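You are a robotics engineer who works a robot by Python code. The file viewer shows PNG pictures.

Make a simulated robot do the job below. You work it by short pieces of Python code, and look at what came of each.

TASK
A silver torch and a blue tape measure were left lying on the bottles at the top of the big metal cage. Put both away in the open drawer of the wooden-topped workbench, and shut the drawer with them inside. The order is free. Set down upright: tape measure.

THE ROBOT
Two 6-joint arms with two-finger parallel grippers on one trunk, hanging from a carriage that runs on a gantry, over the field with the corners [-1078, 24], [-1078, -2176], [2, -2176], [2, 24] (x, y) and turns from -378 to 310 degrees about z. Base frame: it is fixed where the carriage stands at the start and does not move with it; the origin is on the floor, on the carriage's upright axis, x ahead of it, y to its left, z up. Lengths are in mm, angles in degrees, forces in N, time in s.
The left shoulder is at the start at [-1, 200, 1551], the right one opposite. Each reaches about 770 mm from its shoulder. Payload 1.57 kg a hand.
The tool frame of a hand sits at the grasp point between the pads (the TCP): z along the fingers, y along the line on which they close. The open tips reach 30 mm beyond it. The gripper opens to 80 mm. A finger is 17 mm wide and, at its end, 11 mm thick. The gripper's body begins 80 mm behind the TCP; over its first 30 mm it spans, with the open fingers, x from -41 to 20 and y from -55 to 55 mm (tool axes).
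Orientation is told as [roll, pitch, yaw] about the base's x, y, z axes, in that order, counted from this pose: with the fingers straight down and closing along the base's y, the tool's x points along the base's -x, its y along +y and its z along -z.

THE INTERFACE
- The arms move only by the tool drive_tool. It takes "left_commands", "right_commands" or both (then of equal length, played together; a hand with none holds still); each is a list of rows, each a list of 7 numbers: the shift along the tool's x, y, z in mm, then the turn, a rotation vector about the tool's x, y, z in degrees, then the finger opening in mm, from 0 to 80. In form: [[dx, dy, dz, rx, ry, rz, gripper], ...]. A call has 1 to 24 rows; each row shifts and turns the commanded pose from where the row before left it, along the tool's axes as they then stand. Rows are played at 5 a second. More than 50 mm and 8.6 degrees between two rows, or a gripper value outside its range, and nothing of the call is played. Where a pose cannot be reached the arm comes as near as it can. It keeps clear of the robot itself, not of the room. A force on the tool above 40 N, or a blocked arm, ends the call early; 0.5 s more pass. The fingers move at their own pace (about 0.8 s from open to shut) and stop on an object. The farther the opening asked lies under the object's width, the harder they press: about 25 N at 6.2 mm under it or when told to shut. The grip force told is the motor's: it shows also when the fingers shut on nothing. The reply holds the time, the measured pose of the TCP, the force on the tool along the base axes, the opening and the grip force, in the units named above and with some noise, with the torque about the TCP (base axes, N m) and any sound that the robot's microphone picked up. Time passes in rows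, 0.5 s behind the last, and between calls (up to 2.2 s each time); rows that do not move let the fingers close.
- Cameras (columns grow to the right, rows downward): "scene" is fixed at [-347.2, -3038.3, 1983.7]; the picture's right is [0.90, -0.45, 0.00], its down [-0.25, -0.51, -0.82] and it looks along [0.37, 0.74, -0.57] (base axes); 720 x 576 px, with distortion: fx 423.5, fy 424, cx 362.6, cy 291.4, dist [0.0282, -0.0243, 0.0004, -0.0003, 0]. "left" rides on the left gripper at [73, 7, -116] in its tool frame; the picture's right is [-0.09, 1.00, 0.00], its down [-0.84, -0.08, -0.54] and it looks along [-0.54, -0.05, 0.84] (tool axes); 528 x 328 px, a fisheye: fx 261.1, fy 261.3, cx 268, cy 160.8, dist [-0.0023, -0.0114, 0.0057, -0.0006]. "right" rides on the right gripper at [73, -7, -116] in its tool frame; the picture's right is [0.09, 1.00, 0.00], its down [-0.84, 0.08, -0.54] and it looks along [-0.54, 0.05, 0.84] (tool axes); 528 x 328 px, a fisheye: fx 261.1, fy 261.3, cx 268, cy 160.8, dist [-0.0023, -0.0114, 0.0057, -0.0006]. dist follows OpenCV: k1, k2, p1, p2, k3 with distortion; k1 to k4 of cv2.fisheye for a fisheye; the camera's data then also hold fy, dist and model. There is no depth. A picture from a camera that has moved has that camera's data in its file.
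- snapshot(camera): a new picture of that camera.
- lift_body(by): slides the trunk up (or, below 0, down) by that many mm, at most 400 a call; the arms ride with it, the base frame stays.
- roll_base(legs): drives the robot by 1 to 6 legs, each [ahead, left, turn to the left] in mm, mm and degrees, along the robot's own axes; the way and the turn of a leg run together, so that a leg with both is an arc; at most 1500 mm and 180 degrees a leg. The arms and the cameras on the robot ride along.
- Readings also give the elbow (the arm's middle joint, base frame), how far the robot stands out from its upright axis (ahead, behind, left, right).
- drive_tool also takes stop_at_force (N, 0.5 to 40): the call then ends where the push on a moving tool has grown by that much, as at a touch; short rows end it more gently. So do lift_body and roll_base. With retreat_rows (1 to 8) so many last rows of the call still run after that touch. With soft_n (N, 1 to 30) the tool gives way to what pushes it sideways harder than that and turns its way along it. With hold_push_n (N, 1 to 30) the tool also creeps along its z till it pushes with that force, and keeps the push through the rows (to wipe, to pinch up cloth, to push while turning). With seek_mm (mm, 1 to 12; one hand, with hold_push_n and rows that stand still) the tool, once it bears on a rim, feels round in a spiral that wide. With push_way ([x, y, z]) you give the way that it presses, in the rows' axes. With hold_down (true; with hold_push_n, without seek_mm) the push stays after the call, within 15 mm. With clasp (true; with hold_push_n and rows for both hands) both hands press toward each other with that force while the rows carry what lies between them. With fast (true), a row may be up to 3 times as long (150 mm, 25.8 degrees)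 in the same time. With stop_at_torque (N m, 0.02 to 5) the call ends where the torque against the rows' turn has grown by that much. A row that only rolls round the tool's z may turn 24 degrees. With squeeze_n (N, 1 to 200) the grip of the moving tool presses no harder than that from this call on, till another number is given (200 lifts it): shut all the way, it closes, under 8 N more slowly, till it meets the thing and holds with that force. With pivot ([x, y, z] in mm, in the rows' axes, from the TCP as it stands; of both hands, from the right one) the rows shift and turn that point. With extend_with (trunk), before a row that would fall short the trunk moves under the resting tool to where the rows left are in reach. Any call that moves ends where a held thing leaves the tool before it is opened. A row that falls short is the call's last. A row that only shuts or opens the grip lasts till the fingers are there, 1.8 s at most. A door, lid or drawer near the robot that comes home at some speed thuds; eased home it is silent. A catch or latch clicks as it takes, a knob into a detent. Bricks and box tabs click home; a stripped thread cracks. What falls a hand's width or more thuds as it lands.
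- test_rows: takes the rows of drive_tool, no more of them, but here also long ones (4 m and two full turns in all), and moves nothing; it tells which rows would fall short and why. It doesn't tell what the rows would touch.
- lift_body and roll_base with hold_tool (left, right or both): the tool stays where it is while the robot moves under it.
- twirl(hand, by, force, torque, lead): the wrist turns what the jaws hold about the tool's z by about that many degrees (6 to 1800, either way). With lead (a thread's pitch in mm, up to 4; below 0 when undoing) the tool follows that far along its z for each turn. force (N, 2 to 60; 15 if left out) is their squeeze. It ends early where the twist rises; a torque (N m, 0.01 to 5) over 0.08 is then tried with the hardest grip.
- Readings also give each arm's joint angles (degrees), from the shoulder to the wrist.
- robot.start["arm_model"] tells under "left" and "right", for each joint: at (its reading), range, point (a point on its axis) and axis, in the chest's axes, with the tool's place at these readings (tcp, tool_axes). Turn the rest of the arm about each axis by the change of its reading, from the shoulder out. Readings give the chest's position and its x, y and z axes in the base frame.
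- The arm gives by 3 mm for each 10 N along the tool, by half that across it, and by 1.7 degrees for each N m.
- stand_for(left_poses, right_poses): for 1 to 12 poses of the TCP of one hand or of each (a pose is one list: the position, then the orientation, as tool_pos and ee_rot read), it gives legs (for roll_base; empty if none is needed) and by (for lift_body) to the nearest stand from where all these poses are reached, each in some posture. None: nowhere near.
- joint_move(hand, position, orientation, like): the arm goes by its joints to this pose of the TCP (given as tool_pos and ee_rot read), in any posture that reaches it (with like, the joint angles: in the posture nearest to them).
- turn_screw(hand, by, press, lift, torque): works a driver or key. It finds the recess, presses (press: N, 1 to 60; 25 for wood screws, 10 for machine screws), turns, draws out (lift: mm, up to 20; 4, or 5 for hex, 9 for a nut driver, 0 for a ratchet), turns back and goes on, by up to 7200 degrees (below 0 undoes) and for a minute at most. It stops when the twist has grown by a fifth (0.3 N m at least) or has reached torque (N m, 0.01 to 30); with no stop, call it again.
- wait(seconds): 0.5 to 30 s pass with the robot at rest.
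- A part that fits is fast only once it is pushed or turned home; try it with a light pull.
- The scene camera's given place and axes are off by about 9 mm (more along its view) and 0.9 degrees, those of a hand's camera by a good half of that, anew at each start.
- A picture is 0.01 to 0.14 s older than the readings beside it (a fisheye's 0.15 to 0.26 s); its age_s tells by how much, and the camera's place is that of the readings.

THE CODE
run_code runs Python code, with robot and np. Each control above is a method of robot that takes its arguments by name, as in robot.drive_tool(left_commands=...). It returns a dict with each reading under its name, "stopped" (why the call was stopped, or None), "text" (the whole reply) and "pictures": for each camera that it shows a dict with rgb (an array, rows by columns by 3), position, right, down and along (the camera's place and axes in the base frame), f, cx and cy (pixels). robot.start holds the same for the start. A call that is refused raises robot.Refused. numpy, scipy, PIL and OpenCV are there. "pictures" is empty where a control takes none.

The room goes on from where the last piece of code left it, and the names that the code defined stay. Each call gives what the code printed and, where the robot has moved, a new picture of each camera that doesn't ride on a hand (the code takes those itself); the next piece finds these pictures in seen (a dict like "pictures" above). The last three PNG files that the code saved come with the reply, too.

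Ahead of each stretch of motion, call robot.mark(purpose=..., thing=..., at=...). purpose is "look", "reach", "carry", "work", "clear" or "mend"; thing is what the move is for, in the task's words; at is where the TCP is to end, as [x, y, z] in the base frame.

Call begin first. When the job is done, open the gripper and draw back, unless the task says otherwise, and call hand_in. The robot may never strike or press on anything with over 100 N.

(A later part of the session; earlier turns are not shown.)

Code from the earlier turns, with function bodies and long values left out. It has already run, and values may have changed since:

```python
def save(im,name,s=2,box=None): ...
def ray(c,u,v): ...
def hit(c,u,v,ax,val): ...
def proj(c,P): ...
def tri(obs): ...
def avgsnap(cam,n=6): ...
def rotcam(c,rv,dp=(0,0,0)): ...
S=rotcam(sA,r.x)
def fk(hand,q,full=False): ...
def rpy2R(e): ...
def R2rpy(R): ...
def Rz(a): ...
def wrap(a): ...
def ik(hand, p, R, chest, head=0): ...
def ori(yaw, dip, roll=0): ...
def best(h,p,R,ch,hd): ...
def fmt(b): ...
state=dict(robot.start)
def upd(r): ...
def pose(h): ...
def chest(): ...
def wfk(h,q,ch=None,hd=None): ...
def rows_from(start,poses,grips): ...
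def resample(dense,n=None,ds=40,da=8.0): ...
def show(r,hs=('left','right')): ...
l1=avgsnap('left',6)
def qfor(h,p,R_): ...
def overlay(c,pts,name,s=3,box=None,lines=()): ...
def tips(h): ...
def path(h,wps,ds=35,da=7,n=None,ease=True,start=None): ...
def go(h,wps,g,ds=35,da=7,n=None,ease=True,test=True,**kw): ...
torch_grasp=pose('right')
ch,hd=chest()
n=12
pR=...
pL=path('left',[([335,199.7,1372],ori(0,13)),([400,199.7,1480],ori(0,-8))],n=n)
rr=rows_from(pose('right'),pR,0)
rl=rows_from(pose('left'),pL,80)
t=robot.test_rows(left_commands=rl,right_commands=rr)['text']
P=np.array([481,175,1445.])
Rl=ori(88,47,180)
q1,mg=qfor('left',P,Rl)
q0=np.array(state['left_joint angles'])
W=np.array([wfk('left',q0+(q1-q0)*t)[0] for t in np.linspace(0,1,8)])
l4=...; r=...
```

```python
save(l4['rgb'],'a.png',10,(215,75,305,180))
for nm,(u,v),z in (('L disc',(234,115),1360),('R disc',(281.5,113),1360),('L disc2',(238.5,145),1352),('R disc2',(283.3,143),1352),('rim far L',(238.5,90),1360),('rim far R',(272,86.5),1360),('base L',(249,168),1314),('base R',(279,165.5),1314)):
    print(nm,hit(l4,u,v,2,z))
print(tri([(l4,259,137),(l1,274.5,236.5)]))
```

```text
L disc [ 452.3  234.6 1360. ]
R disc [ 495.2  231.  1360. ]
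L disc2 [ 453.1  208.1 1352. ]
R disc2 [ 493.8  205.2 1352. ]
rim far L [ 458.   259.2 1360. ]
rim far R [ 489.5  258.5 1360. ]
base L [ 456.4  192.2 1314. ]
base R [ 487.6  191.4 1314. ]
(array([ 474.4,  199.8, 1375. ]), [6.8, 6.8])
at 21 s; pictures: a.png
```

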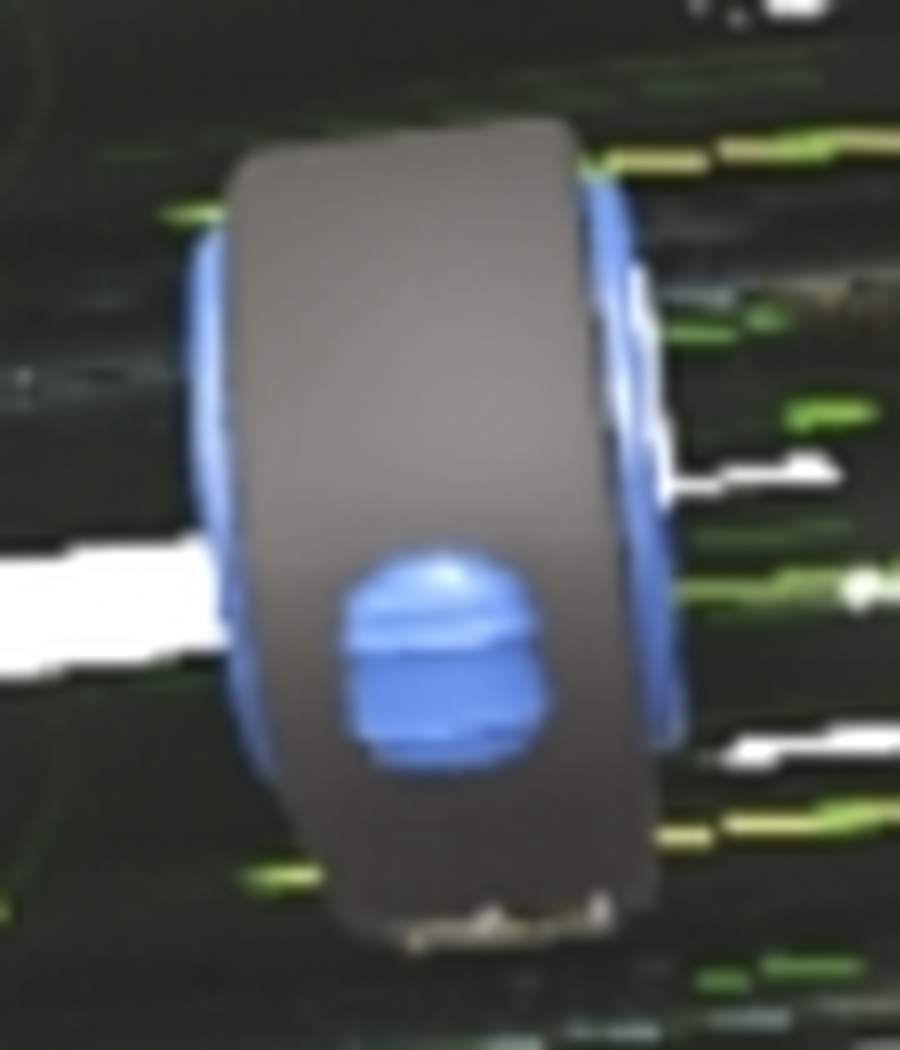

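```python
Rt=ori(88.5,55,180)
r=go('left',[([477,200,1400],ori(88.5,52,180)),([476.5,218,1352],Rt)],80,ds=18)
l5=avgsnap('left',4);overlay(l5,tips('left'),'a.png',4,(130,30,400,250))
```

```text
t 22.7 stopped: None base [-3.7, -207.7, -0.1] chest [-1.8, -204.4, 1637.1]
  left [477.3, 218.2, 1351.3] [-0.2, 34.8, -91.6] F [-0.4, -0.5, -0.7] w 79.9 0.1 q [11.2, 50.9, 0.0, 63.1, 145.1, 102.7, 65.8] el [250.7, 46.1, 1472.8]
   left joints allow a turn about the tool's z of [230.0, -100.0]
at 23 s; pictures: scene, a.png
```

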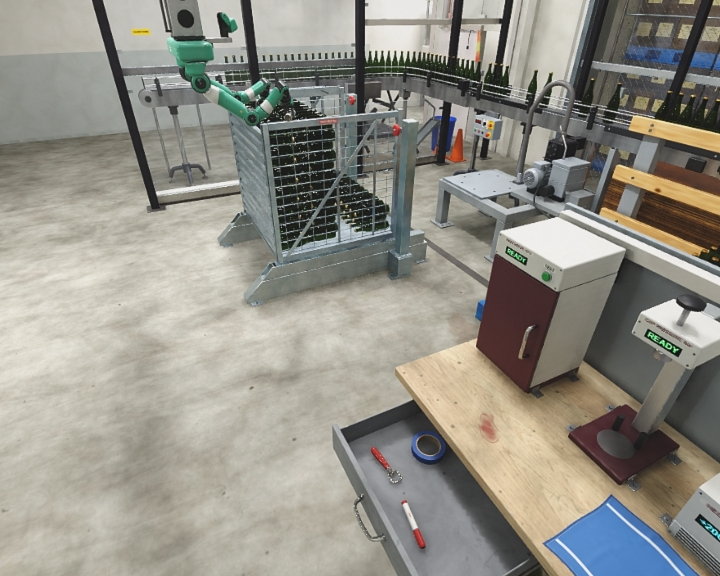

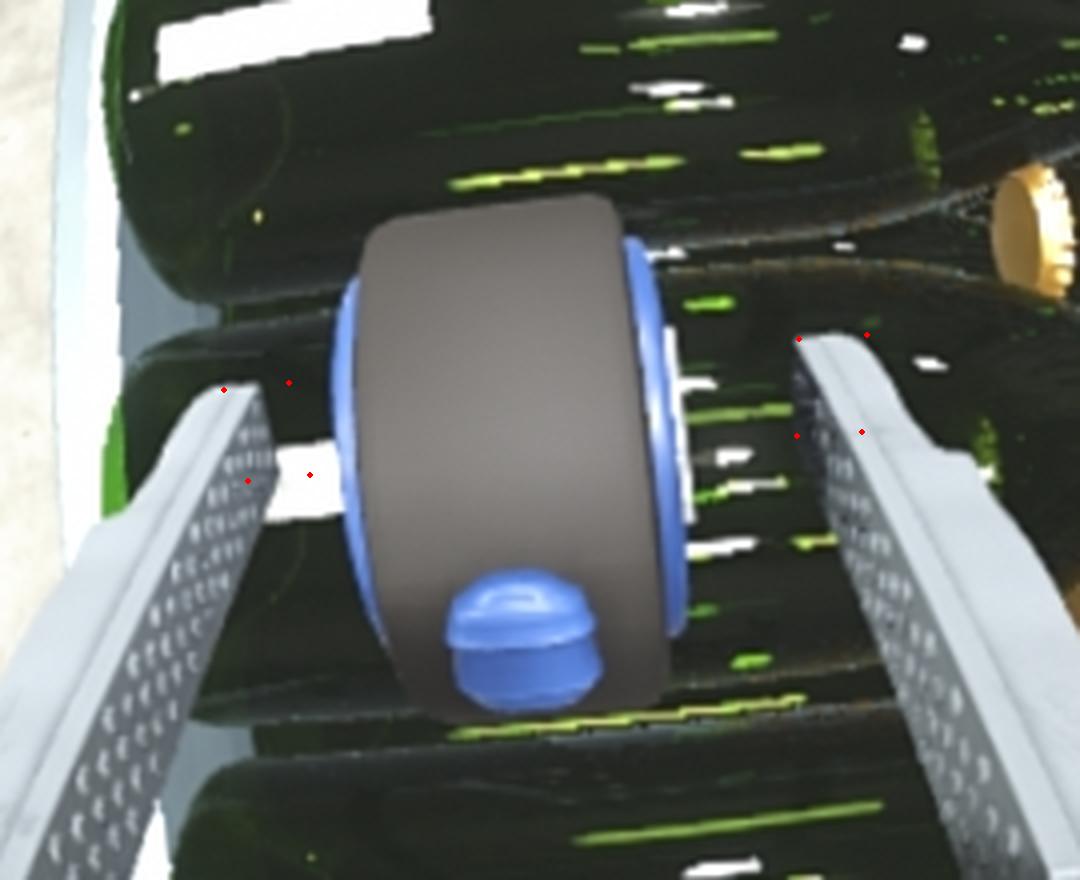

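```python
r=show(robot.drive_tool(left_commands=[[0,-1.8,0,0,0,0,60],[0,0,0,0,0,0,46],[0,0,0,0,0,0,0]]),('left',))
tape_grasp=pose('left')
l6=avgsnap('left',3);save(l6['rgb'],'a.png',4,(130,30,400,250))
ch,hd=chest()
# carry pose that will lie over the drawer at heading -60
for rel in([350,-5,1425],[380,30,1420],[400,60,1420],[420,120,1420],[430,200,1420]):
    print(rel,[fmt(best('left',np.array(rel)+[ch[0],ch[1],0],ori(y,55,180),ch,hd)) for y in(60,45)])
```

```text
t 24.1 stopped: None base [-3.7, -207.7, -0.1] chest [-1.8, -204.4, 1637.1]
  left [475.4, 219.3, 1352.1] [-0.1, 34.8, -91.6] F [0.8, 0.1, 0.5] w 31.9 25.6 q [11.4, 50.5, 0.0, 64.2, 145.1, 103.2, 65.3] el [250.2, 44.9, 1469.6]
   left_mean force [-0.34, 0.19, 0.37]
   right_mean force [0.22, 0.04, -2.1]
   left joints allow a turn about the tool's z of [230.0, -100.0]
[350, -5, 1425] [' -48   47    0   91  127  137   68 m-22', ' -49   43    0  102  128  134   53 m-19']
[380, 30, 1420] [' -42   46    0   92  129  134   64 m-19', ' -42   41    0  103  131  131   50 m-16']
[400, 60, 1420] [' -37   46    0   94  130  132   60 m-17', ' -37   41    0  104  133  129   46 m-14']
[420, 120, 1420] [' -28   43    0   99  132  129   53 m-14', ' -27   39    0  109  137  127   39 m-12']
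[430, 200, 1420] [' -17   41    0  105  135  127   43 m-12', ' -15   37    0  114  142  125   31 m-10']
at 24 s; pictures: scene, a.png
```

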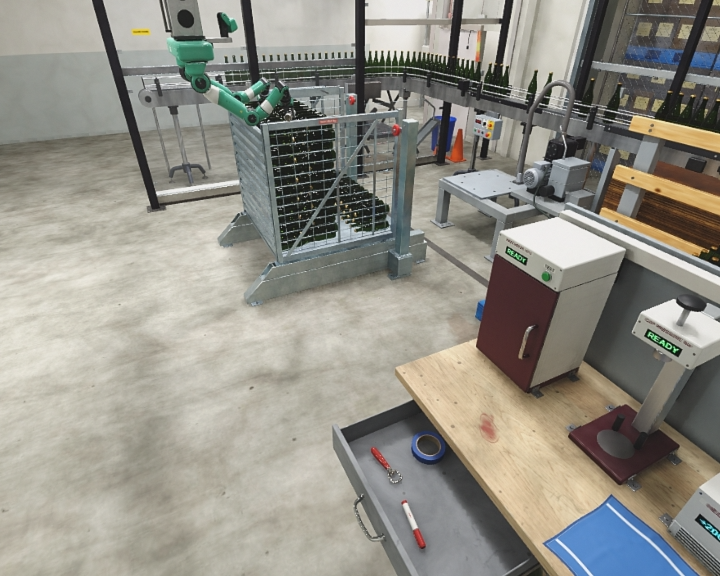

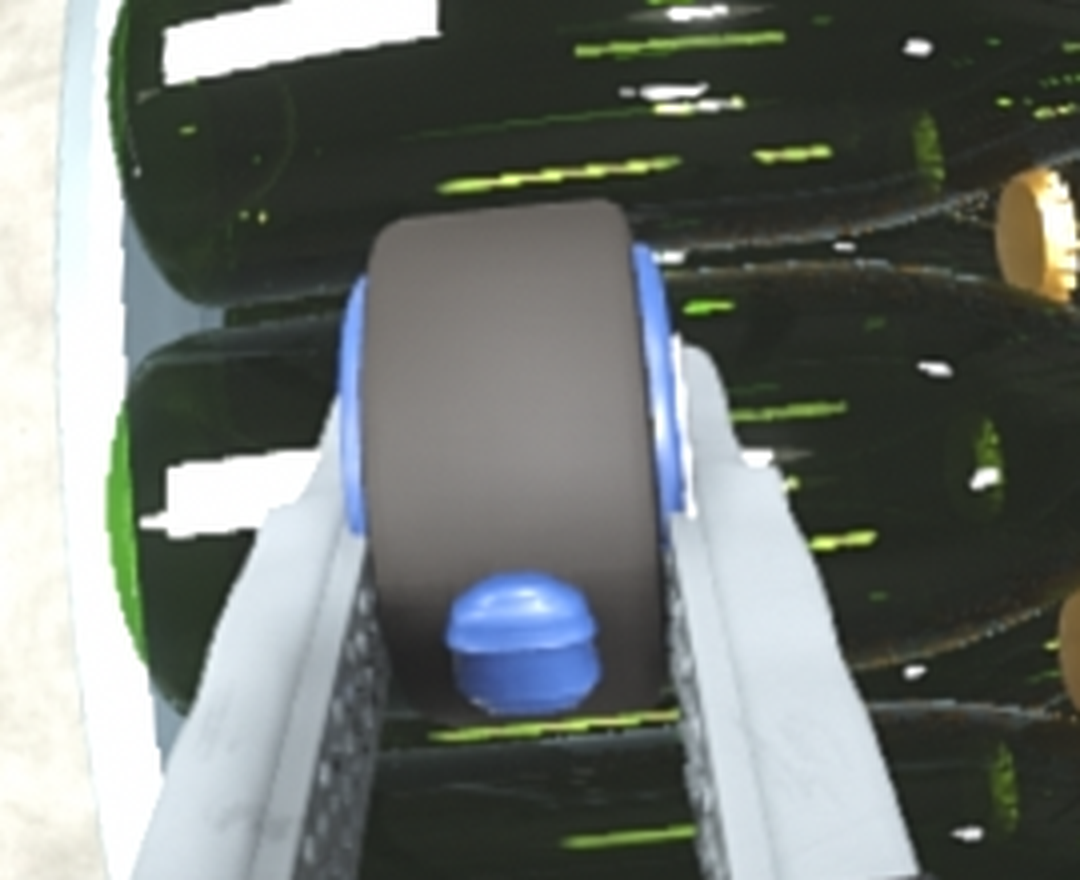

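```python
a=hit(S,477,348,2,900);b=hit(S,527,392,2,900);print('tester',a,b,hit(S,499,232,0,a[0]),hit(S,559,268,0,b[0]),'press',hit(S,569,436,2,910),hit(S,620,484,2,910))
print('pen',hit(S,404,500.5,2,757),hit(S,423,547.5,2,757),'opener',hit(S,372,447,2,755),hit(S,397,483,2,752),hit(S,402,477,2,752),'roll',hit(S,428.5,445,2,775),hit(S,412,448,2,775),'handle',hit(S,362,496,0,-27),hit(S,383,537,0,-27))
for X,H,CZ in((-200,-40,1230),(-170,-45,1230),(-150,-45,1250),(-100,-50,1250)):
    c=[X,-2170,CZ];print('stand',X,H,CZ)
    print('  carryL',fmt(best('left',[180,-2480,1415],ori(0,50,180),[X,-2170,1636],H)),' carryR',fmt(best('right',[120,-2685,1415],ori(0,48,180),[X,-2170,1636],H)))
    for z in(930,790,750):
        print('  ',z,fmt(best('left',[180,-2480,z],ori(0,55,180),c,H)),'|',fmt(best('right',[120,-2685,z-10],ori(0,50,180),c,H)))
    print('  push',[fmt(best('right',[x,-2495,z],ori(15,45,180),c,H)) for x,z in((-110,930),(-110,820),(60,820),(230,820))])
```

```text
tester [  590.6 -2142.8   900. ] [  598.6 -2392.8   900. ] [  590.6 -2135.7  1384. ] [  598.6 -2372.1  1375.5] press [  574.8 -2585.    910. ] [  574.2 -2755.8   910. ]
pen [   80.5 -2465.7   757. ] [   58.7 -2601.3   757. ] opener [   80.6 -2259.4   755. ] [   91.7 -2405.9   752. ] [  116.  -2395.6   752. ] roll [  244.9 -2348.3   775. ] [  189.8 -2333.8   775. ] handle [  -27.  -2400.7   762.9] [  -27.  -2531.1   762.1]
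stand -200 -40 1230
  carryL  -37   53    0   71  139  108   58 m7  carryR   11   51    0   74 -149   95  -39 m15
   930  -35   49    0   64  146  100   65 m15 |   10   46    0   64 -150   83  -46 m14
   790 none | none
   750 none | none
  push ['  33    3    0  138 -123  122  -49 m-7', '  33   -8    0  119 -133  104  -73 m11', '   2   10    0   99 -143   82  -54 m21', ' -12   41    0   46 -145   57  -54 m19']
stand -170 -45 1230
  carryL  -37   50    0   80  136  114   57 m1  carryR    8   51    0   74 -147   96  -41 m17
   930  -35   44    0   74  144  107   66 m8 |    8   45    0   65 -149   84  -48 m15
   790  -35   42    0   44  145   81   84 m19 | none
   750 none | none
  push ['  33    4    0  136 -121  125  -51 m-10', '  33   -7    0  118 -132  107  -77 m8', '   1    9    0  100 -142   84  -56 m22', ' -15   38    0   52 -145   60  -55 m19']
stand -150 -45 1250
  carryL  -39   49    0   81  135  116   59 m-1  carryR   10   49    0   79 -146   99  -41 m16
   930  -37   42    0   73  144  106   70 m9 |   10   42    0   68 -148   84  -51 m16
   790  -37   43    0   37  144   77   90 m20 | none
   750 none | none
  push ['  38    0    0  134 -122  125  -59 m-10', '  38   -8    0  114 -133  107  -84 m8', '   4    6    0   99 -140   83  -61 m24', ' -14   34    0   55 -144   60  -57 m20']
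stand -100 -50 1250
  carryL  -42   47    0   86  130  123   61 m-8  carryR   10   47    0   83 -143  103  -43 m12
   930  -40   39    0   79  142  113   73 m2 |    9   39    0   72 -146   89  -53 m18
   790  -40   36    0   49  145   87   93 m19 |    9   44    0   27 -139   57  -78 m25
   750  -40   43    0   25  143   72  103 m21 | none
  push ['  43    2    0  132 -118  130  -63 m-15', '  43   -6    0  112 -133  114  -90 m1', '   6    3    0  102 -138   88  -66 m26', ' -14   27    0   66 -143   67  -57 m21']
at 24 s; pictures: none, as the robot has not moved
```

```python
ch,hd=chest();o=np.array([ch[0],ch[1],0])
n=20
pL=path('left',[([475.4,218,1385],tape_grasp[1]),([487,185,1420],ori(84,51,180)),([532,10,1424],ori(62,50,180)),(o+[490,7,1424],ori(40,50,180))],n=n)
pR=path('right',[(o+[576,-189,1418],ori(40,48,180))],n=n)
print([round(qfor('left',*x)[1]) for x in pL]);print([round(qfor('right',*x)[1]) for x in pR])
rr=rows_from(pose('right'),pR,0);rl=rows_from(pose('left'),pL,0)
t=robot.test_rows(left_commands=rl,right_commands=rr)['text'];print(t)
if 'every row is in reach' in t:
    robot.mark(purpose='carry',thing='blue tape measure',at=[180,-2480,792])
    r=show(robot.drive_tool(left_commands=rl,right_commands=rr))
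    a=robot.snapshot(camera='left')['pictures']['left'];b=robot.snapshot(camera='right')['pictures']['right']
    save(np.hstack([a['rgb'],b['rgb']]),'a.png',1.5)
```

```text
[10, 8, 6, 5, 5, 5, 5, 6, 6, 7, 7, 7, 7, 7, 7, 6, 6, 6, 6, 6]
[4, 5, 6, 6, 7, 8, 9, 9, 10, 11, 13, 14, 15, 16, 16, 17, 17, 16, 16, 15]
every row is in reach
t 28.8 stopped: None base [-3.7, -207.7, -0.1] chest [-1.9, -204.4, 1637.1]
  left [486.8, -198.1, 1425.0] [-0.2, 39.9, -140.3] F [0.1, 0.6, -2.6] w 31.9 24.7 q [-37.1, 53.9, 0.0, 72.6, 138.4, 109.8, 56.3] el [209.6, -167.6, 1482.1]
  right [572.2, -393.7, 1419.1] [0.3, 42.2, -139.8] F [-0.6, -0.3, -2.6] w 29.1 24.7 q [10.5, 51.2, 0.0, 75.3, -148.9, 95.4, -38.7] el [250.8, -450.5, 1472.6]
   left joints allow a turn about the tool's z of [220.0, -110.0]
   right joints allow a turn about the tool's z of [210.0, -130.0]
at 29 s; pictures: scene, a.png
```

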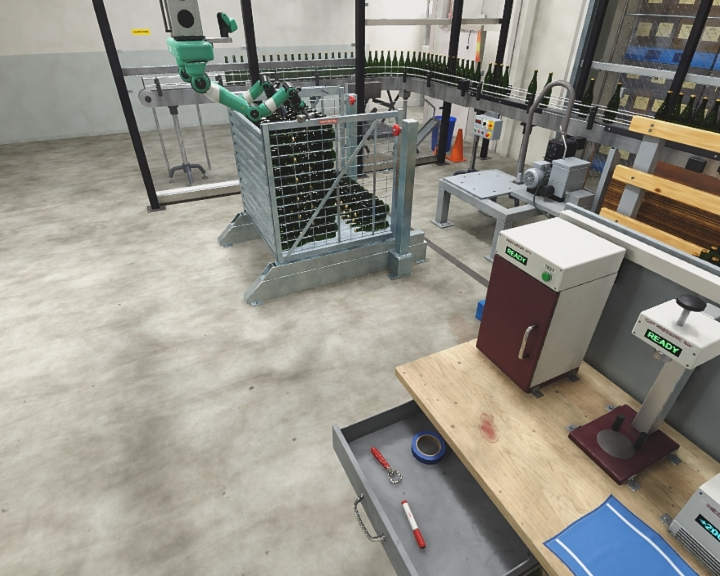

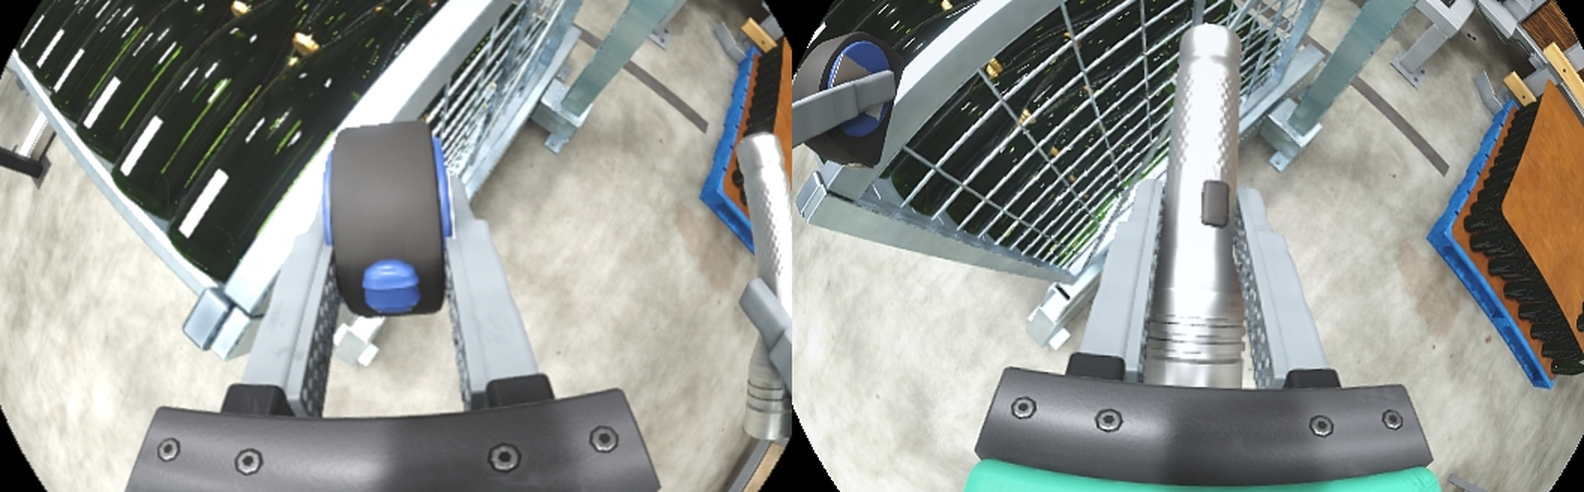

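```python
ch,hd=chest()
d1=np.array([-198,-490,0.]);T=-40
v1=Rz(-T/2)@d1/np.sinc(np.radians(T/2)/np.pi)
d2=np.array([0,-2168-(ch[1]+d1[1]),0]);v2=Rz(-T)@d2
legs=[[float(v1[0]),float(v1[1]),T],[float(v2[0]),float(v2[1]),0]];print(legs)
robot.mark(purpose='carry',thing='blue tape measure and silver torch',at=[180,-2480,792])
r=show(robot.roll_base(legs=legs))
l7=avgsnap('left',4);r7=avgsnap('right',4)
save(l7['rgb'],'a.png',2.5);save(r7['rgb'],'b.png',2.5)
```

```text
[[-18.849740595530363, -539.049803897044, -40], [947.2118216340843, -1128.843091380126, 0]]
t 38.5 stopped: None base [-136.7, -2145.7, -37.9] chest [-133.7, -2142.3, 1635.8]
  left [255.5, -2437.5, 1425.9] [-0.1, 39.9, -178.1] F [0.4, 0.0, -3.2] w 31.9 24.6 q [-37.1, 54.0, 0.0, 72.5, 138.4, 109.8, 56.3] el [56.1, -2243.0, 1486.6]
  right [203.1, -2645.0, 1418.4] [-0.3, 41.9, -178.1] F [-0.6, 0.3, -2.0] w 29.1 24.9 q [10.6, 51.6, 0.0, 74.7, -148.7, 95.6, -38.6] el [-84.4, -2495.2, 1474.1]
at 39 s; pictures: scene, a.png, b.png
```

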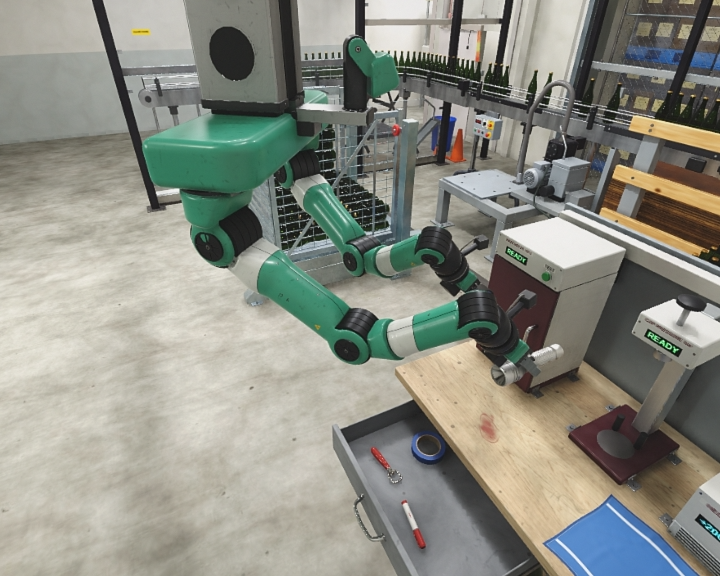

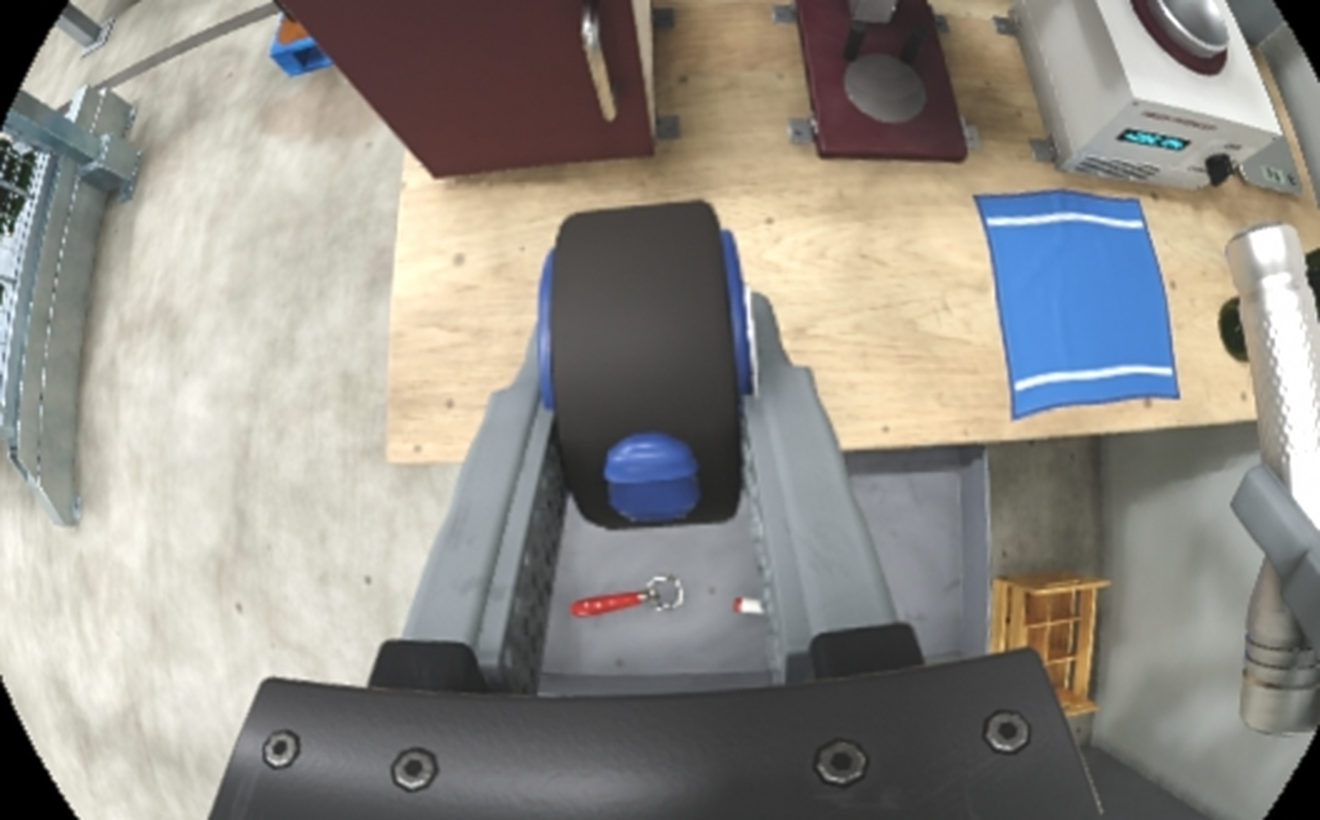

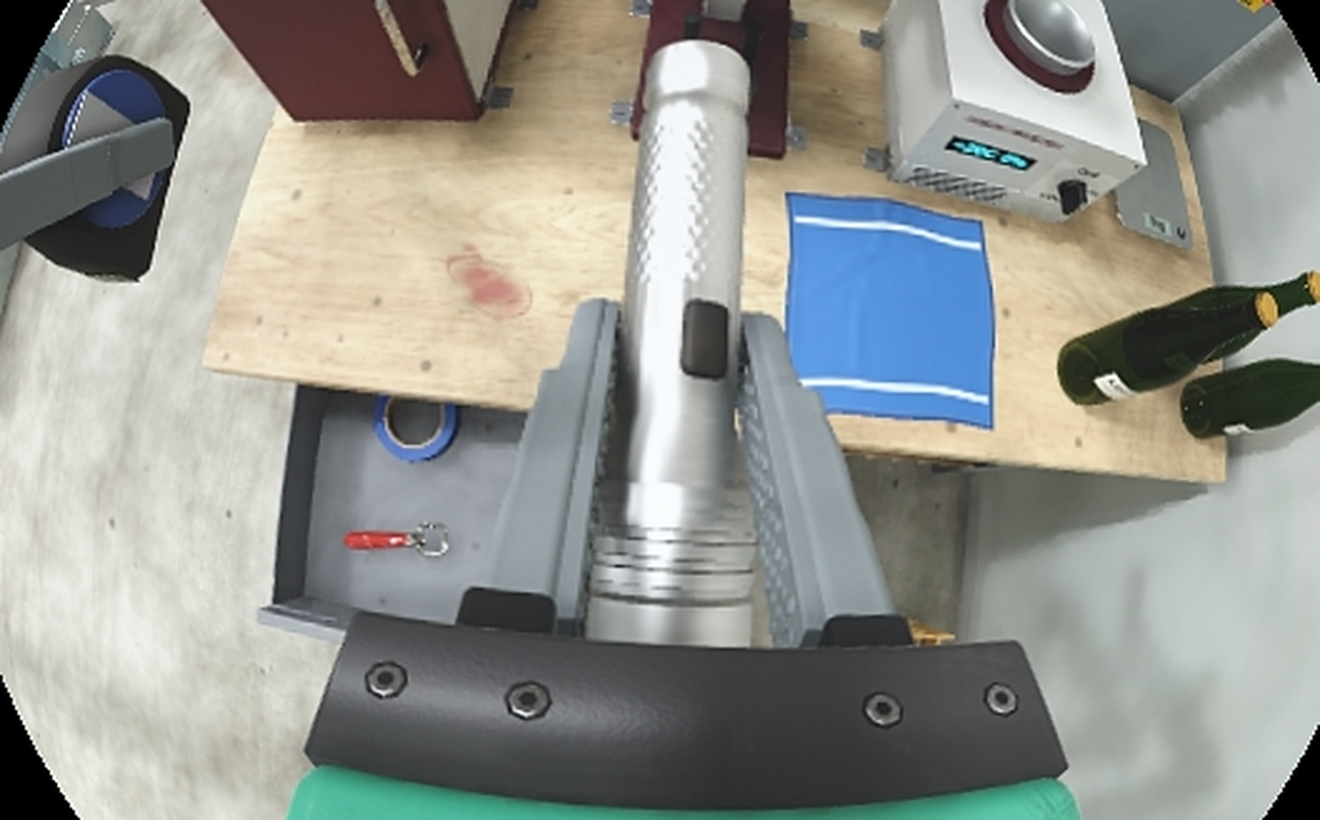

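```python
k=2.5
def px(u,v,k=2.5): return (u/k-.5+.5/k,v/k-.5+.5/k)
def sp4(u,v): return (310+u/4-.4,340+v/4-.4)
F={'bench corner':[(S,*sp4(342,112)),(l7,*px(387,462)),(r7,*px(203,366))],
'knot':[(S,*sp4(597,91)),(l7,*px(459,260)),(r7,*px(296,193))],
'knot2':[(S,*sp4(571,345)),(r7,*px(425,366))],
'knot3':[(S,*sp4(761,607)),(l7,*px(886,429))],
'ring':[(S,*sp4(341,545)),(l7,*px(665,593)),(r7,*px(431,539))],
'opener end':[(S,*sp4(251,432)),(l7,*px(573,609)),(r7,*px(346,539))],
'pen end':[(S,*sp4(376,645)),(l7,*px(735,605))],
'roll':[(S,*sp4(474,420)),(r7,*px(414,418))],
'front top corner':[(S,*sp4(106,337)),(r7,*px(260,608))],
'floor corner':[(S,*sp4(157,408)),(r7,*px(304,597))]}
for n_,o in F.items(): print(n_,*tri(o))
for z in(830,845): print('near side top',hit(l7,*px(986,450),2,z),hit(l7,*px(990,640),2,z),hit(S,*sp4(780,940),2,z),hit(S,*sp4(893,868),2,z))
print('near side floor',hit(l7,*px(961,470),2,750),hit(l7,*px(964,640),2,750),'front floor',hit(l7,*px(560,674),2,750),hit(l7,*px(760,672),2,750))
print('bench edge',hit(l7,*px(850,451),2,900),hit(l7,*px(985,444),2,900),hit(r7,*px(300,384),2,900),hit(r7,*px(520,413),2,900))
ch,hd=chest()
for CZ in(1236,1190):
    c=[ch[0],ch[1],CZ];print(CZ)
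    for z in(930,790,770):
        print('  ',z,fmt(best('left',[180,-2480,z],ori(0,55,180),c,hd)),'|',fmt(best('right',[120,-2685,z-10],ori(0,50,180),c,hd)),'|',fmt(best('right',[120,-2675,z-10],ori(-20,50,180),c,hd)))
    print('  push',[fmt(best('right',[x,-2495,z],ori(15,45,180),c,hd)) for x,z in((-110,930),(-110,820),(60,820),(230,820))])
```

```text
bench corner [  271.6 -2076.3   871.2] [4.1, 2.3, 5.9]
knot [  504.7 -2160.4   871.8] [7.3, 2.5, 4.9]
knot2 [  296.2 -2396.5   891.6] [6.8, 6.8]
knot3 [  279.6 -2627.1   899.4] [5.2, 5.2]
ring [  102.1 -2384.4   744.8] [5.9, 1.5, 7.1]
opener end [   83.3 -2266.6   750.8] [6.5, 1.1, 7.2]
pen end [   81.7 -2467.9   755.2] [3.5, 3.5]
roll [  251.4 -2347.7   765.4] [6.7, 6.7]
front top corner [  -13.2 -2190.    837.3] [7.4, 7.4]
floor corner [    7.3 -2238.7   798.6] [2.9, 2.9]
near side top [  256.8 -2775.3   830. ] [   27.1 -2776.    830. ] [  178.6 -2768.1   830. ] [  270.7 -2768.3   830. ]
near side top [  256.4 -2768.5   845. ] [   31.5 -2769.2   845. ] [  171.8 -2771.6   845. ] [  262.7 -2771.8   845. ]
near side floor [  235.2 -2773.    750. ] [    9.4 -2773.3   750. ] front floor [   -5.9 -2243.9   750. ] [   -6.8 -2499.9   750. ]
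bench edge [  263.1 -2590.2   900. ] [  261.6 -2742.9   900. ] [  262.2 -2256.7   900. ] [  260.5 -2516.1   900. ]
1236
   930  -45   54    0   52  145   99   75 m16 |   21   40    0   74 -147   91  -51 m17 |   16   32    0   90 -159   87  -28 m5
   790 none |   21   41    0   37 -141   62  -73 m23 |   16   27    0   63 -155   58  -41 m9
   770 none | none |   16   28    0   57 -154   53  -43 m10
  push ['  54    4    0  134 -115  132  -59 m-17', '  54   -6    0  115 -131  116  -87 m-1', '  18    4    0  105 -138   90  -63 m25', '  -3   28    0   69 -144   69  -55 m20']
1190
   930  -45   56    0   58  144  105   70 m10 |   21   44    0   79 -146   98  -47 m17 |   16   36    0   95 -159   95  -25 m5
   790 none |   21   38    0   55 -145   73  -63 m19 |   16   27    0   75 -158   69  -35 m6
   770 none |   21   39    0   49 -144   69  -67 m20 |   16   27    0   70 -157   64  -37 m7
  push ['  54   11    0  139 -104  136  -42 m-21', '  54   -3    0  124 -126  123  -77 m-8', '  18    6    0  113 -138   98  -56 m17', '  -3   28    0   79 -146   78  -49 m18']
at 39 s; pictures: none, as the robot has not moved
```

```python
r=show(robot.lift_body(by=-400))
l8=avgsnap('left',4);r8=avgsnap('right',4)
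save(l8['rgb'],'a.png',2.5);save(r8['rgb'],'b.png',2.5)
ch,hd=chest()
for z in(930,790,770):
    print(z,[fmt(best('left',[175,-2485,z],ori(y,55,180),ch,hd)) for y in(-30,-40)],[fmt(best('right',[125,-2685,z-10],ori(y,50,180),ch,hd)) for y in(-5,-10)])
```

```text
t 44.2 stopped: None base [-136.7, -2145.2, -37.9] chest [-134.1, -2141.9, 1235.4]
  left [255.8, -2437.5, 1025.4] [-0.1, 39.9, -178.0] F [-0.3, -0.8, -2.5] w 31.9 24.8 q [-37.1, 54.1, 0.0, 72.5, 138.4, 109.9, 56.2] el [57.1, -2238.2, 1084.4]
  right [204.3, -2643.4, 1019.0] [-0.3, 41.9, -178.1] F [0.5, 0.4, -2.5] w 29.1 24.9 q [10.6, 51.7, 0.0, 74.7, -148.7, 95.8, -38.6] el [-84.6, -2491.1, 1074.8]
930 [' -42   40    0   79  154   95   42 m10', ' -40   37    0   85  159   94   31 m5'] ['  20   39    0   77 -149   89  -46 m15', '  19   37    0   81 -152   88  -40 m12']
790 [' -42   37    0   52  151   67   56 m13', ' -40   32    0   60  157   65   43 m7'] ['  20   38    0   43 -144   60  -65 m20', '  19   35    0   50 -147   59  -57 m17']
770 [' -42   38    0   44  150   62   60 m14', ' -40   33    0   54  156   60   45 m8'] ['  20   42    0   32 -141   54  -71 m23', '  19   37    0   41 -145   54  -62 m19']
at 44 s; pictures: scene, a.png, b.png
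```

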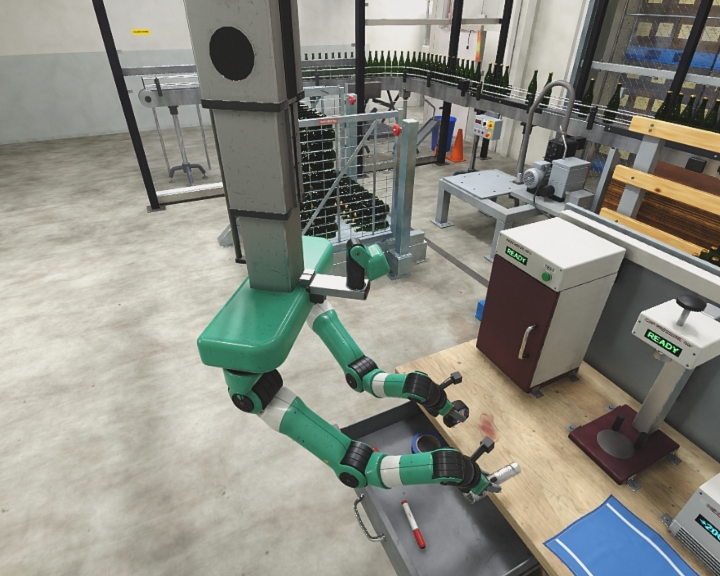

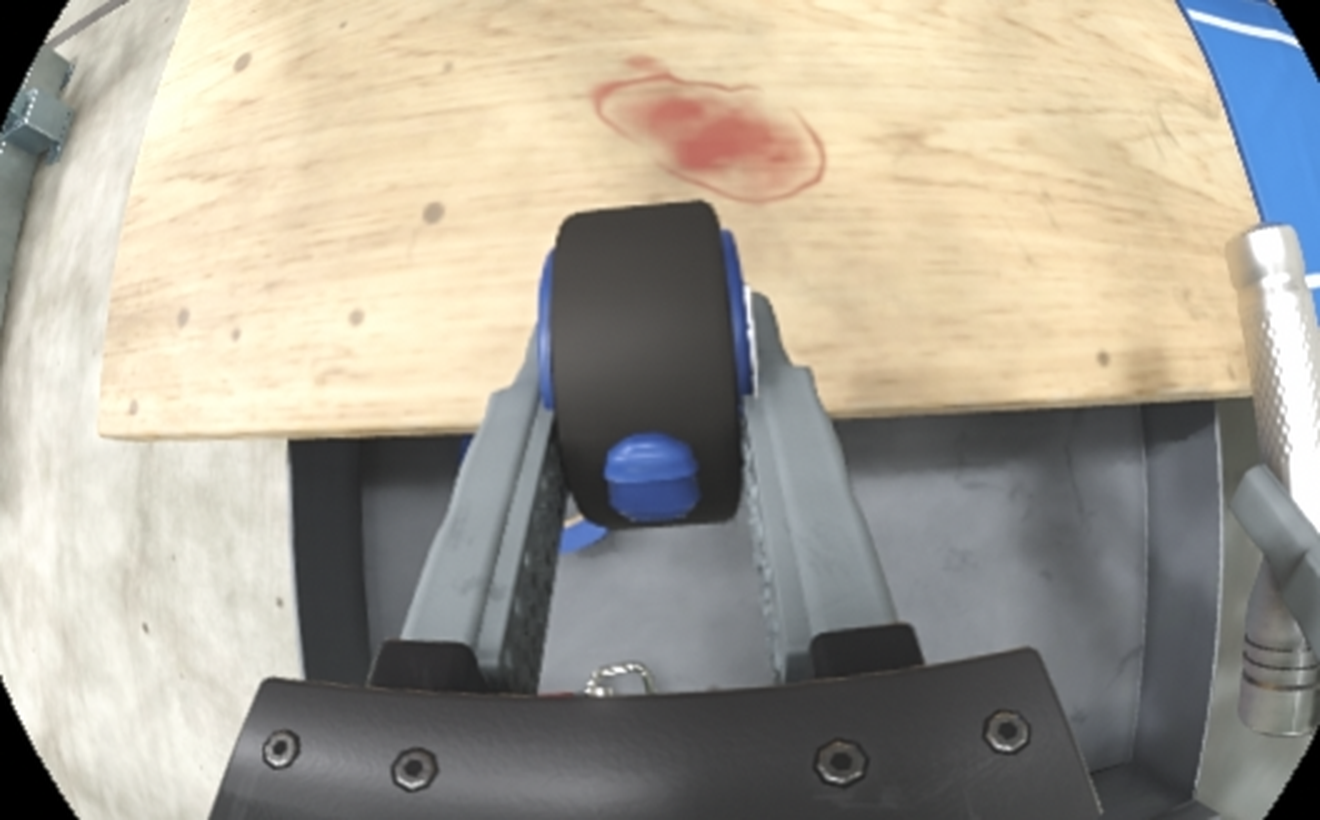

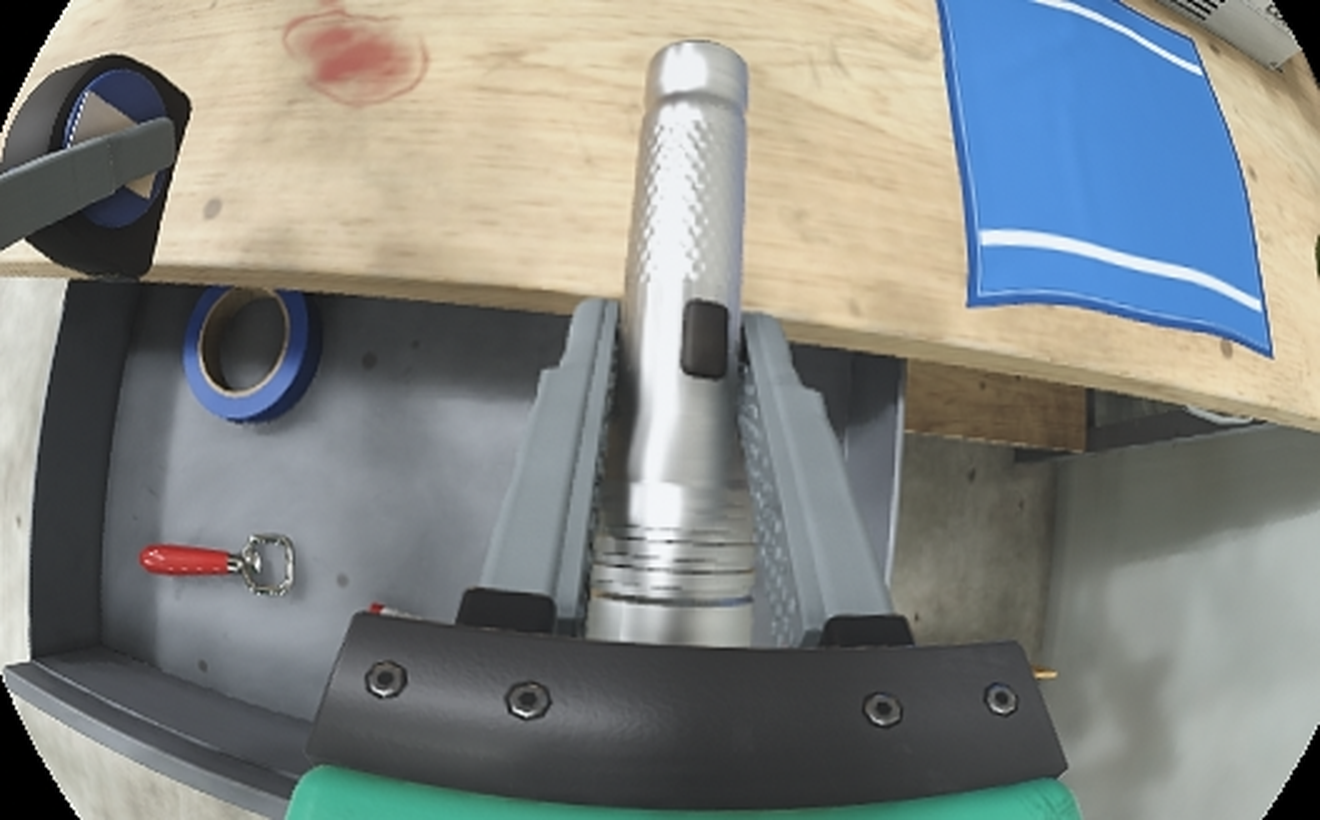

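```python
F={'bench corner':[(l7,*px(387,462)),(r7,*px(203,366)),(l8,*px(99,435))],
'knot':[(l7,*px(459,260)),(r7,*px(296,193)),(l8,*px(242,62))],
'knot2':[(r7,*px(425,366)),(r8,*px(212,208))],
'knot3':[(l7,*px(886,429)),(l8,*px(1103,358))],
'ring':[(l7,*px(665,593)),(r7,*px(431,539)),(r8,*px(270,565))],
'opener end':[(l7,*px(573,609)),(r7,*px(346,539)),(r8,*px(141,559))],
'pen end':[(l7,*px(735,605)),(r8,*px(373,612))],
'spot':[(l7,*px(620,662)),(r8,*px(203,666))],
'spot2':[(S,*sp4(376,612)),(r8,*px(342,580)),(l7,*px(714,591))],
'spot3':[(S,*sp4(537,532)),(r8,*px(369,360))],
'roll':[(r7,*px(414,418)),(r8,*px(244,343))],
'front top corner':[(r7,*px(260,608)),(r8,*px(4,667)),(S,*sp4(106,337))],
'side top corner':[(r7,*px(274,603)),(r8,*px(30,660)),(S,*sp4(123,358))],
'floor corner':[(r8,*px(101,645)),(r7,*px(304,597))]}
for n_,o in F.items(): print(n_,*tri(o))
for z in(735,745,755):
    print(z,'near floor',hit(l8,*px(1141,410),2,z),hit(l8,*px(1131,762),2,z),hit(r8,*px(851,380),2,z),'far floor',hit(r8,*px(101,645),2,z),hit(l8,*px(362,500),2,z))
for z in(820,835,850): print(z,'near top',hit(l8,*px(1214,410),2,z),hit(r8,*px(899,380),2,z),'far top',hit(l8,*px(290,450),2,z),hit(r8,*px(66,290),2,z))
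for z in(880,890,900): print(z,'edge',hit(l8,*px(900,416),2,z),hit(r8,*px(500,305),2,z),hit(r8,*px(500,313),2,z-35))
```

```text
bench corner [  267.5 -2098.6   904.5] [5.8, 9.6, 4.7]
knot [  492.3 -2179.    904.4] [2.5, 7.1, 4.7]
knot2 [  299.5 -2401.6   888.8] [0.4, 0.4]
knot3 [  283.1 -2630.2   900.9] [0.5, 0.5]
ring [  100.8 -2383.6   726.8] [3.3, 3.7, 0.4]
opener end [   82.9 -2267.8   745.9] [2.9, 4.5, 1.9]
pen end [   81.4 -2471.1   728.3] [2.4, 2.4]
spot [    4.6 -2319.2   723.1] [0.3, 0.3]
spot2 [  100.4 -2443.    737.2] [8.0, 6.3, 2.1]
spot3 [  258.2 -2432.3   718.3] [6.5, 6.5]
roll [  254.8 -2349.8   754. ] [0.5, 0.5]
front top corner [  -14.  -2193.    841.5] [7.7, 1.6, 7.3]
side top corner [   -6.1 -2205.3   823.8] [5.7, 2.7, 7.2]
floor corner [   -5.7 -2210.5   738.8] [0.3, 0.3]
735 near floor [  269.7 -2781.6   735. ] [  -16.6 -2782.    735. ] [  279.  -2778.8   735. ] far floor [   -7.7 -2206.7   735. ] [  229.4 -2192.9   735. ]
745 near floor [  269.  -2773.7   745. ] [  -10.7 -2774.1   745. ] [  276.6 -2775.5   745. ] far floor [   -3.2 -2217.    745. ] [  229.6 -2198.8   745. ]
755 near floor [  268.2 -2765.8   755. ] [   -4.7 -2766.2   755. ] [  274.3 -2772.2   755. ] far floor [    1.3 -2227.4   755. ] [  229.8 -2204.7   755. ]
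820 near top [  260.1 -2783.9   820. ] [  262.5 -2779.3   820. ] far top [  261.3 -2188.5   820. ] [  268.2 -2200.9   820. ]
835 near top [  259.2 -2769.    835. ] [  258.8 -2773.    835. ] far top [  260.3 -2199.7   835. ] [  264.3 -2220.6   835. ]
850 near top [  258.2 -2754.1   850. ] [  255.1 -2766.8   850. ] far top [  259.3 -2210.9   850. ] [  260.3 -2240.3   850. ]
880 edge [  262.7 -2530.7   880. ] [  260.3 -2571.6   880. ] [  266.4 -2563.6   845. ]
890 edge [  261.9 -2527.7   890. ] [  257.4 -2574.1   890. ] [  263.6 -2566.1   855. ]
900 edge [  261.  -2524.6   900. ] [  254.5 -2576.6   900. ] [  260.9 -2568.5   865. ]
at 44 s; pictures: none, as the robot has not moved
```

```python
RL=Rz(-28-88.4)@tape_grasp[1];RR=Rz(-12-90.8)@torch_grasp[1]
n=12
pL=path('left',[([185,-2478,945],Rz(5)@RL),([174,-2487,798],RL)],n=n)
pR=path('right',[([132,-2680,945],Rz(2)@RR),([132,-2688,865],RR),([148,-2692,787],RR)],n=n)
print([round(qfor('left',*x)[1]) for x in pL]);print([round(qfor('right',*x)[1]) for x in pR])
print(qfor('left',[174,-2487,760],RL),qfor('right',[148,-2692,750],RR))
rr=rows_from(pose('right'),pR,0);rl=rows_from(pose('left'),pL,0)
t=robot.test_rows(left_commands=rl,right_commands=rr)['text'];print(t)
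if 'every row is in reach' in t:
    robot.mark(purpose='carry',thing='blue tape measure and silver torch',at=[174,-2487,775])
    r=show(robot.drive_tool(left_commands=rl,right_commands=rr))
    l9=avgsnap('left',3);r9=avgsnap('right',3)
    save(l9['rgb'],'a.png',2.5);save(r9['rgb'],'b.png',2.5)
```

```text
[6, 7, 8, 11, 14, 13, 12, 12, 12, 12, 13, 13]
[15, 15, 14, 13, 12, 11, 11, 11, 12, 13, 14, 16]
Traceback (most recent call last):
  File "code27", line 7, in <module>
    print(qfor('left',[174,-2487,760],RL),qfor('right',[148,-2692,750],RR))
                                          ~~~~^^^^^^^^^^^^^^^^^^^^^^^^^^^^
  File "code10", line 3, in qfor
    ch,hd=chest();return [x for x in ik(h,p,R_,ch,hd) if x[0][5]>0][0]
                         ~~~~~~~~~~~~~~~~~~~~~~~~~~~~~~~~~~~~~~~~~~^^^
IndexError: list index out of range
at 44 s; pictures: none, as the robot has not moved
```

```python
RR=Rz(-22-90.8)@torch_grasp[1]
pR=path('right',[([135,-2678,945],Rz(7)@RR),([133,-2686,865],Rz(2)@RR),([141,-2689,787],RR)],n=n)
print([round(qfor('right',*x)[1]) for x in pR])
print(qfor('left',[174,-2487,760],RL),qfor('right',[141,-2689,750],RR))
rr=rows_from(pose('right'),pR,0);rl=rows_from(pose('left'),pL,0)
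t=robot.test_rows(left_commands=rl,right_commands=rr)['text'];print(t)
if 'every row is in reach' in t:
    robot.mark(purpose='carry',thing='blue tape measure and silver torch',at=[174,-2487,775])
    r=show(robot.drive_tool(left_commands=rl,right_commands=rr))
    l9=avgsnap('left',3);r9=avgsnap('right',3)
    save(l9['rgb'],'a.png',2.5);save(r9['rgb'],'b.png',2.5)
```

```text
[15, 14, 12, 11, 8, 7, 6, 5, 6, 6, 6, 7]
(array([-42.9,  42.2,   0. ,  34. , 147.5,  58. ,  65.9]), np.float64(16.47644283046509)) (array([  14. ,   36.6,    0. ,   39.3, -152.2,   43.7,  -44.7]), np.float64(11.776792860705768))
every row is in reach
t 47.9 stopped: None base [-136.7, -2145.2, -37.9] chest [-134.2, -2141.8, 1235.3]
  left [173.6, -2485.8, 797.5] [-0.1, 34.6, 151.7] F [0.5, 0.5, -2.9] w 31.9 25.7 q [-42.8, 38.2, 0.0, 51.3, 151.2, 69.4, 58.0] el [24.7, -2196.1, 1017.2]
  right [140.8, -2691.1, 788.7] [-0.2, 39.6, 157.9] F [0.3, -0.3, -1.6] w 29.1 25.4 q [14.3, 33.4, 0.0, 55.2, -157.0, 55.3, -37.6] el [-135.3, -2454.8, 1002.9]
   left joints allow a turn about the tool's z of [230.0, -110.0]
   right joints allow a turn about the tool's z of [210.0, -130.0]
at 48 s; pictures: scene, a.png, b.png
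```

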